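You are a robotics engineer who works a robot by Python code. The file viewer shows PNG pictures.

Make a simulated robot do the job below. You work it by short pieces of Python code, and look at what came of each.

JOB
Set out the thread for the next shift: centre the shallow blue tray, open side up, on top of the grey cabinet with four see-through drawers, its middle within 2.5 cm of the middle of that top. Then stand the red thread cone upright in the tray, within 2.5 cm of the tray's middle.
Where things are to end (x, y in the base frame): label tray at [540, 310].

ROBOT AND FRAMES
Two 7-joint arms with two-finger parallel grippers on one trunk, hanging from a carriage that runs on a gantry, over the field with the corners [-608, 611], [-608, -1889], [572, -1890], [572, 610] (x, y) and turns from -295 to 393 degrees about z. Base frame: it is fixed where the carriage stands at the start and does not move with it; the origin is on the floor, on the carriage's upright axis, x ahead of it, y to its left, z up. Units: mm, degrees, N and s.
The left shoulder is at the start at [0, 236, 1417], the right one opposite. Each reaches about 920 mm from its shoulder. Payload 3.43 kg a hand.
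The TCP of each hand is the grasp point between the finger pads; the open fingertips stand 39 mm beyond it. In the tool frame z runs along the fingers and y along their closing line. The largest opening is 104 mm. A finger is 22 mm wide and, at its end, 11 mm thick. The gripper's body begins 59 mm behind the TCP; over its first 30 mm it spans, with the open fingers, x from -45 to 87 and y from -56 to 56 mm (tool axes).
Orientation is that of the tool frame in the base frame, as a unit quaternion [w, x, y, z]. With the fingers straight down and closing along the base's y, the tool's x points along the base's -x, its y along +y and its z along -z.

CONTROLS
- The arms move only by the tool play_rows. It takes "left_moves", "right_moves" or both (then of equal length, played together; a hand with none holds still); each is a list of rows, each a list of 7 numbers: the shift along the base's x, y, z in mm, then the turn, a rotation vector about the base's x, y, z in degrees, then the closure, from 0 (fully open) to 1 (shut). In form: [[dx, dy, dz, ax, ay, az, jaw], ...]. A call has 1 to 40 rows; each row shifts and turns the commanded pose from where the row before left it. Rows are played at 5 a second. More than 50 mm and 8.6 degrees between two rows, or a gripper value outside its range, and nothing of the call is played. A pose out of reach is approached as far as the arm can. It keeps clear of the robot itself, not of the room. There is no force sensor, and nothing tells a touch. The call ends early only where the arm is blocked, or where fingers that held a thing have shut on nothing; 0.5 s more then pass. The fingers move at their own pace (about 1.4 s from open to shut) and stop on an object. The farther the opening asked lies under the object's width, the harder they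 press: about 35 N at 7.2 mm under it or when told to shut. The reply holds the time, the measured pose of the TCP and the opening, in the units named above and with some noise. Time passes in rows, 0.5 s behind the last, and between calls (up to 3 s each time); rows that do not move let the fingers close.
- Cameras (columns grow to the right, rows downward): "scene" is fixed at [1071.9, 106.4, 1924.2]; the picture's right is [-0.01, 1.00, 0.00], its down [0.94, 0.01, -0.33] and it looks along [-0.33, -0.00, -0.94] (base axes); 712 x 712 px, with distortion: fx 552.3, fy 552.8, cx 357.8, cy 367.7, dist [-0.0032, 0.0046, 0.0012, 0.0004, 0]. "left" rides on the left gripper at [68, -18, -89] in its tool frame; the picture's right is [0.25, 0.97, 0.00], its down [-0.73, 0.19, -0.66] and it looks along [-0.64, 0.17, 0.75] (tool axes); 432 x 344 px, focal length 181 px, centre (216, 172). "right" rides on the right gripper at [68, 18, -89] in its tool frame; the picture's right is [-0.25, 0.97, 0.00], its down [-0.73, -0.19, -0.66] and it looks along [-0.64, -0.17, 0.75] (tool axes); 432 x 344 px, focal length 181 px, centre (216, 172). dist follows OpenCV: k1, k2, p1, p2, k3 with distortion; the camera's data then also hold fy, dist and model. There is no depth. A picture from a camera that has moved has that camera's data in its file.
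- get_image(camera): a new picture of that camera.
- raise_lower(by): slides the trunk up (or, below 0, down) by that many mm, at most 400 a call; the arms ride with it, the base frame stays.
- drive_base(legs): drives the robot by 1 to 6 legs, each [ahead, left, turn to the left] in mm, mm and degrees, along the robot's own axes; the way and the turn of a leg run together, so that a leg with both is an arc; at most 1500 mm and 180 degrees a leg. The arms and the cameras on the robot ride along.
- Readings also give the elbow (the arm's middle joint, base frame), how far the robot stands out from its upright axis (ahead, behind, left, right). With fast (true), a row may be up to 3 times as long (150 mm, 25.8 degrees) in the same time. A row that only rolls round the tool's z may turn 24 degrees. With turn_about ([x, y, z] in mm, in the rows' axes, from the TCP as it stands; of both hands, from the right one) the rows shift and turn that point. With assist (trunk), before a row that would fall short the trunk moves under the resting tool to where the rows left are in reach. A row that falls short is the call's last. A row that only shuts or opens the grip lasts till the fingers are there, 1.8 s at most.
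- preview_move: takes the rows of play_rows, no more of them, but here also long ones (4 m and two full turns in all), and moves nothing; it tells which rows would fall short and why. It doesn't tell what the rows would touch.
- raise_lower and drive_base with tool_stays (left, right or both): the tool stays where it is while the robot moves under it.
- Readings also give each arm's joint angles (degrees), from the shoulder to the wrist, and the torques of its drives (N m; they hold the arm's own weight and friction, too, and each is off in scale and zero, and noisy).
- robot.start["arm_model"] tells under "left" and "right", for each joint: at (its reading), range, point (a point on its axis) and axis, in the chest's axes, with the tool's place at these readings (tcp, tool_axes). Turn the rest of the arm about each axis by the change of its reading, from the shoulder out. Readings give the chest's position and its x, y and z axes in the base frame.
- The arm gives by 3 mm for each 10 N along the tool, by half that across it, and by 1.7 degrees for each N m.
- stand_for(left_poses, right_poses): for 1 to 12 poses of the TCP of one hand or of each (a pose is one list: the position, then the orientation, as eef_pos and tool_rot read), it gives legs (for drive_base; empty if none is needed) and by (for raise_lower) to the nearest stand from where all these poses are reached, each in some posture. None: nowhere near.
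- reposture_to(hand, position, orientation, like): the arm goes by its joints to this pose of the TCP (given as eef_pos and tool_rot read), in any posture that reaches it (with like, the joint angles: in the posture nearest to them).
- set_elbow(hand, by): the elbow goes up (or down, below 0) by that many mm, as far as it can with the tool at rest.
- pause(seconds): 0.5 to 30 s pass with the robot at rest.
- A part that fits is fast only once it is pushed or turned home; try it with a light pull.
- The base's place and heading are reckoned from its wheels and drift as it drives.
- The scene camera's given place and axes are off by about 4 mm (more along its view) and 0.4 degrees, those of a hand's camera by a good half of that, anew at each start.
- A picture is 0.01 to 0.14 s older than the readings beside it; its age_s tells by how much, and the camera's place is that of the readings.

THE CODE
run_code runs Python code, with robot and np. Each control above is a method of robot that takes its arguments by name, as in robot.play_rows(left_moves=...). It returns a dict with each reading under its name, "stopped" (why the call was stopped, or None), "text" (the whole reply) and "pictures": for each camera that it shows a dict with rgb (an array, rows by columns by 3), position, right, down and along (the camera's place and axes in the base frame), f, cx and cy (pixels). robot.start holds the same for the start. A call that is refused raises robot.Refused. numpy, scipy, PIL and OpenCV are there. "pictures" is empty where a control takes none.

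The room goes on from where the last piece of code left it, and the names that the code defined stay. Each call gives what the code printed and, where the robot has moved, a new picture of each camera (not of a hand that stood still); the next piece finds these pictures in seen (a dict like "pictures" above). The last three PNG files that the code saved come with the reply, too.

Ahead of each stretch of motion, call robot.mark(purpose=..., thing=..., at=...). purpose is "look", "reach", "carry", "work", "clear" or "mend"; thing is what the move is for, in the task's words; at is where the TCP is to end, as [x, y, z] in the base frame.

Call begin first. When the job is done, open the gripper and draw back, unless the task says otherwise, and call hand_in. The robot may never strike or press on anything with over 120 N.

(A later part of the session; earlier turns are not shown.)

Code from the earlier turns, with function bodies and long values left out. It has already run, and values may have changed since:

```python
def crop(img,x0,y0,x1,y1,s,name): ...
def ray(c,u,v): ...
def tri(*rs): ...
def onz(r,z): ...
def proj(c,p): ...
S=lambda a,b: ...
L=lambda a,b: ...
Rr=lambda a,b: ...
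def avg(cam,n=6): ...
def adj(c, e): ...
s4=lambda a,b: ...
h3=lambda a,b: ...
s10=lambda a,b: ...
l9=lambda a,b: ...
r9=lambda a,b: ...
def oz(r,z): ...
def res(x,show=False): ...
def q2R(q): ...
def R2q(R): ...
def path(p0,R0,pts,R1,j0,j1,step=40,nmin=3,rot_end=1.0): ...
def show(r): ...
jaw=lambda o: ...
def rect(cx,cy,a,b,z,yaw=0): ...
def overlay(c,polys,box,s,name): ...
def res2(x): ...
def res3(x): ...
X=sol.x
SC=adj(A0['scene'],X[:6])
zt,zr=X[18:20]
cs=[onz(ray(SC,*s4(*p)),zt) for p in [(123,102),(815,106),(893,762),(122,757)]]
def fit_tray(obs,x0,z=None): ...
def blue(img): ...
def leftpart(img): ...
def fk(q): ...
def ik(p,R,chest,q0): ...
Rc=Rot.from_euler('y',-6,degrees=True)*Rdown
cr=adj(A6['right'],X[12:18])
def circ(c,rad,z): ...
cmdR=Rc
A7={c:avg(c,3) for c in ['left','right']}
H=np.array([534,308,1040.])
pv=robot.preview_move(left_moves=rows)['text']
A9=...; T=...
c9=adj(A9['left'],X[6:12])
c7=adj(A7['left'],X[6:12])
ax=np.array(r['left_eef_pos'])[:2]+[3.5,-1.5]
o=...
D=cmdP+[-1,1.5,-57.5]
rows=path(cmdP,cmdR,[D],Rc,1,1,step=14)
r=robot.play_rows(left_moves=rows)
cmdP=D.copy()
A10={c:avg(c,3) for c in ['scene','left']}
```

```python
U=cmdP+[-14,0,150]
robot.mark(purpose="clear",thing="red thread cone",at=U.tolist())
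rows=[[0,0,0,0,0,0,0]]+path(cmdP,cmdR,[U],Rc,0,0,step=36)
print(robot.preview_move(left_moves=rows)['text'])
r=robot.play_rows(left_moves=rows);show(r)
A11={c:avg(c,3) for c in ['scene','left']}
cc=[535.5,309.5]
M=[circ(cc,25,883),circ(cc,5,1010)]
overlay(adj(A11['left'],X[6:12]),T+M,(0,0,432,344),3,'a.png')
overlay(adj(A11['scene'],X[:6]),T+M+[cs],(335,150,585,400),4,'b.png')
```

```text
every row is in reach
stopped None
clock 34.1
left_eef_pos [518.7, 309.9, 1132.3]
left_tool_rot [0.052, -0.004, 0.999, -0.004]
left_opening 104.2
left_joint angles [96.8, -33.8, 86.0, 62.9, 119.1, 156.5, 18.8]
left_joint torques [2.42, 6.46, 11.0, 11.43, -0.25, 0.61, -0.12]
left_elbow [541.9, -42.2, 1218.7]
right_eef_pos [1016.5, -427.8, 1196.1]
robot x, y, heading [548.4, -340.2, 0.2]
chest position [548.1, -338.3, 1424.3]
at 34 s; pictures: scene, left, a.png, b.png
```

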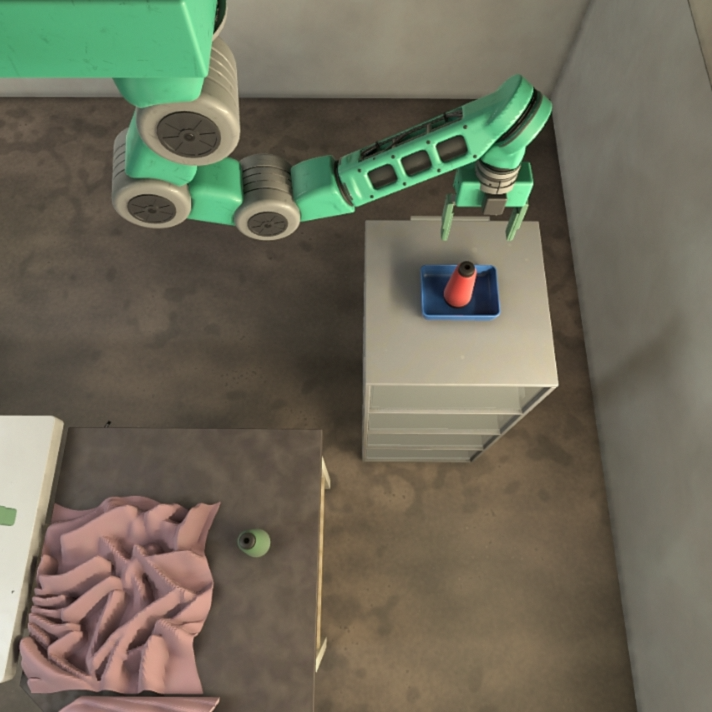

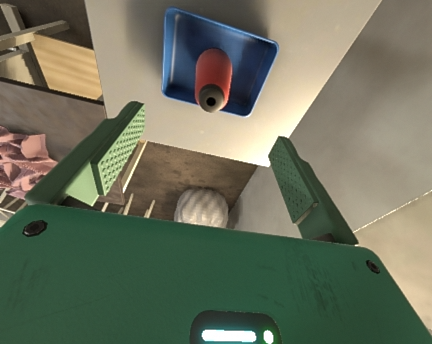

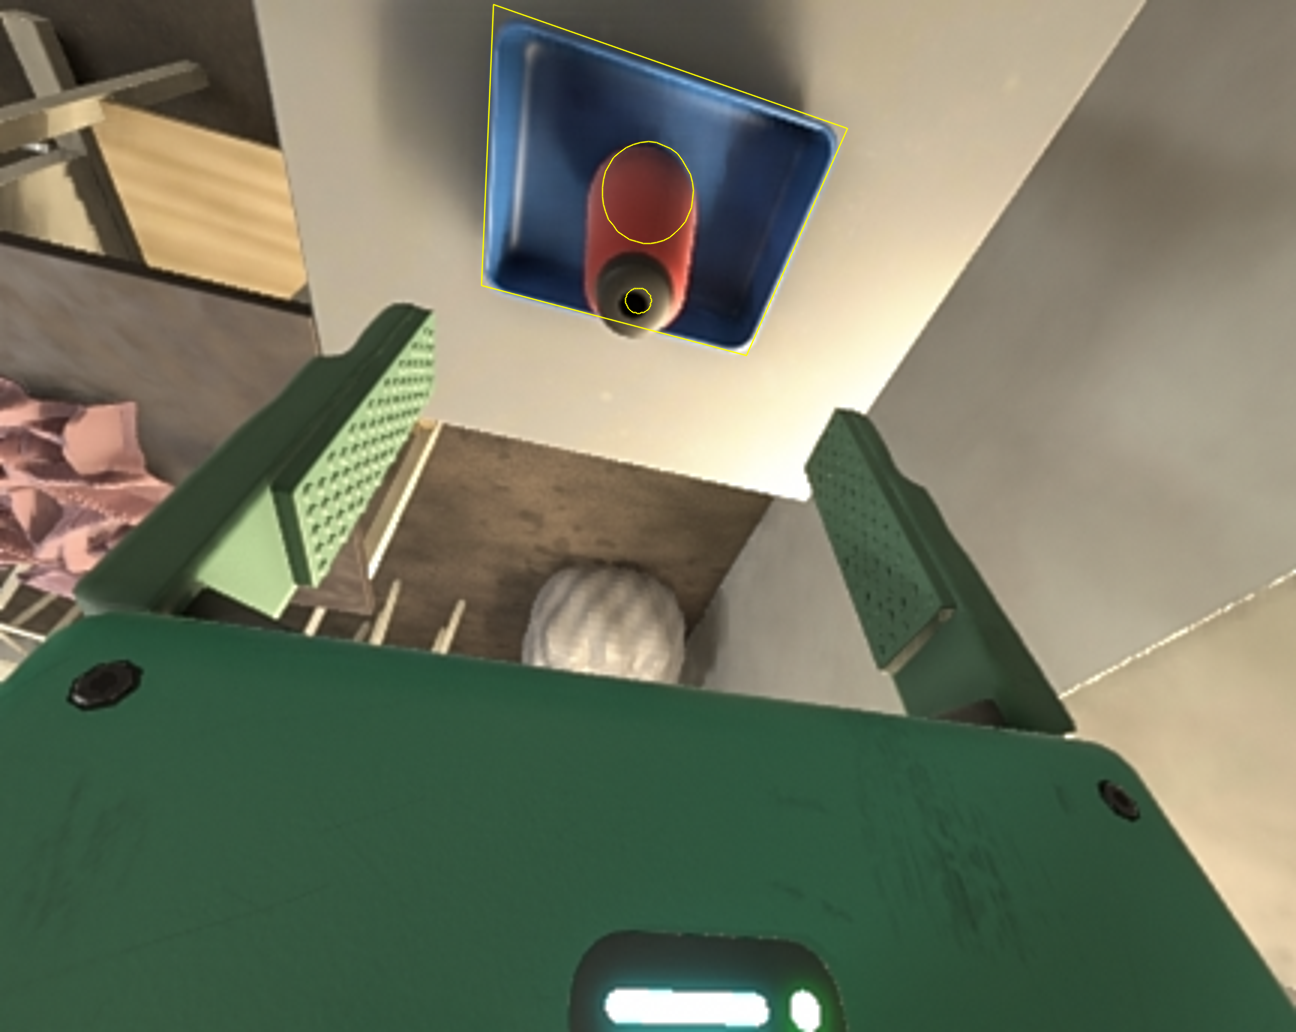

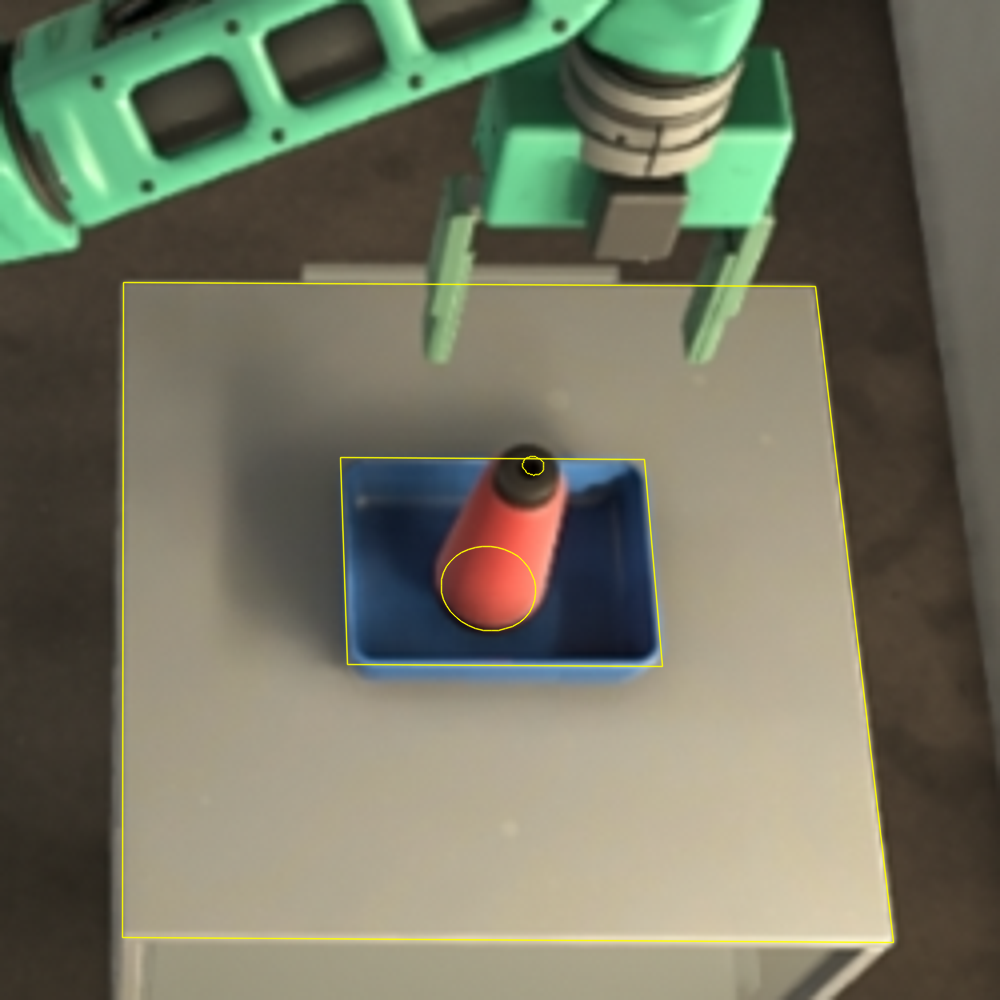

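Request:
hand_in()

```text
Handed in.
```

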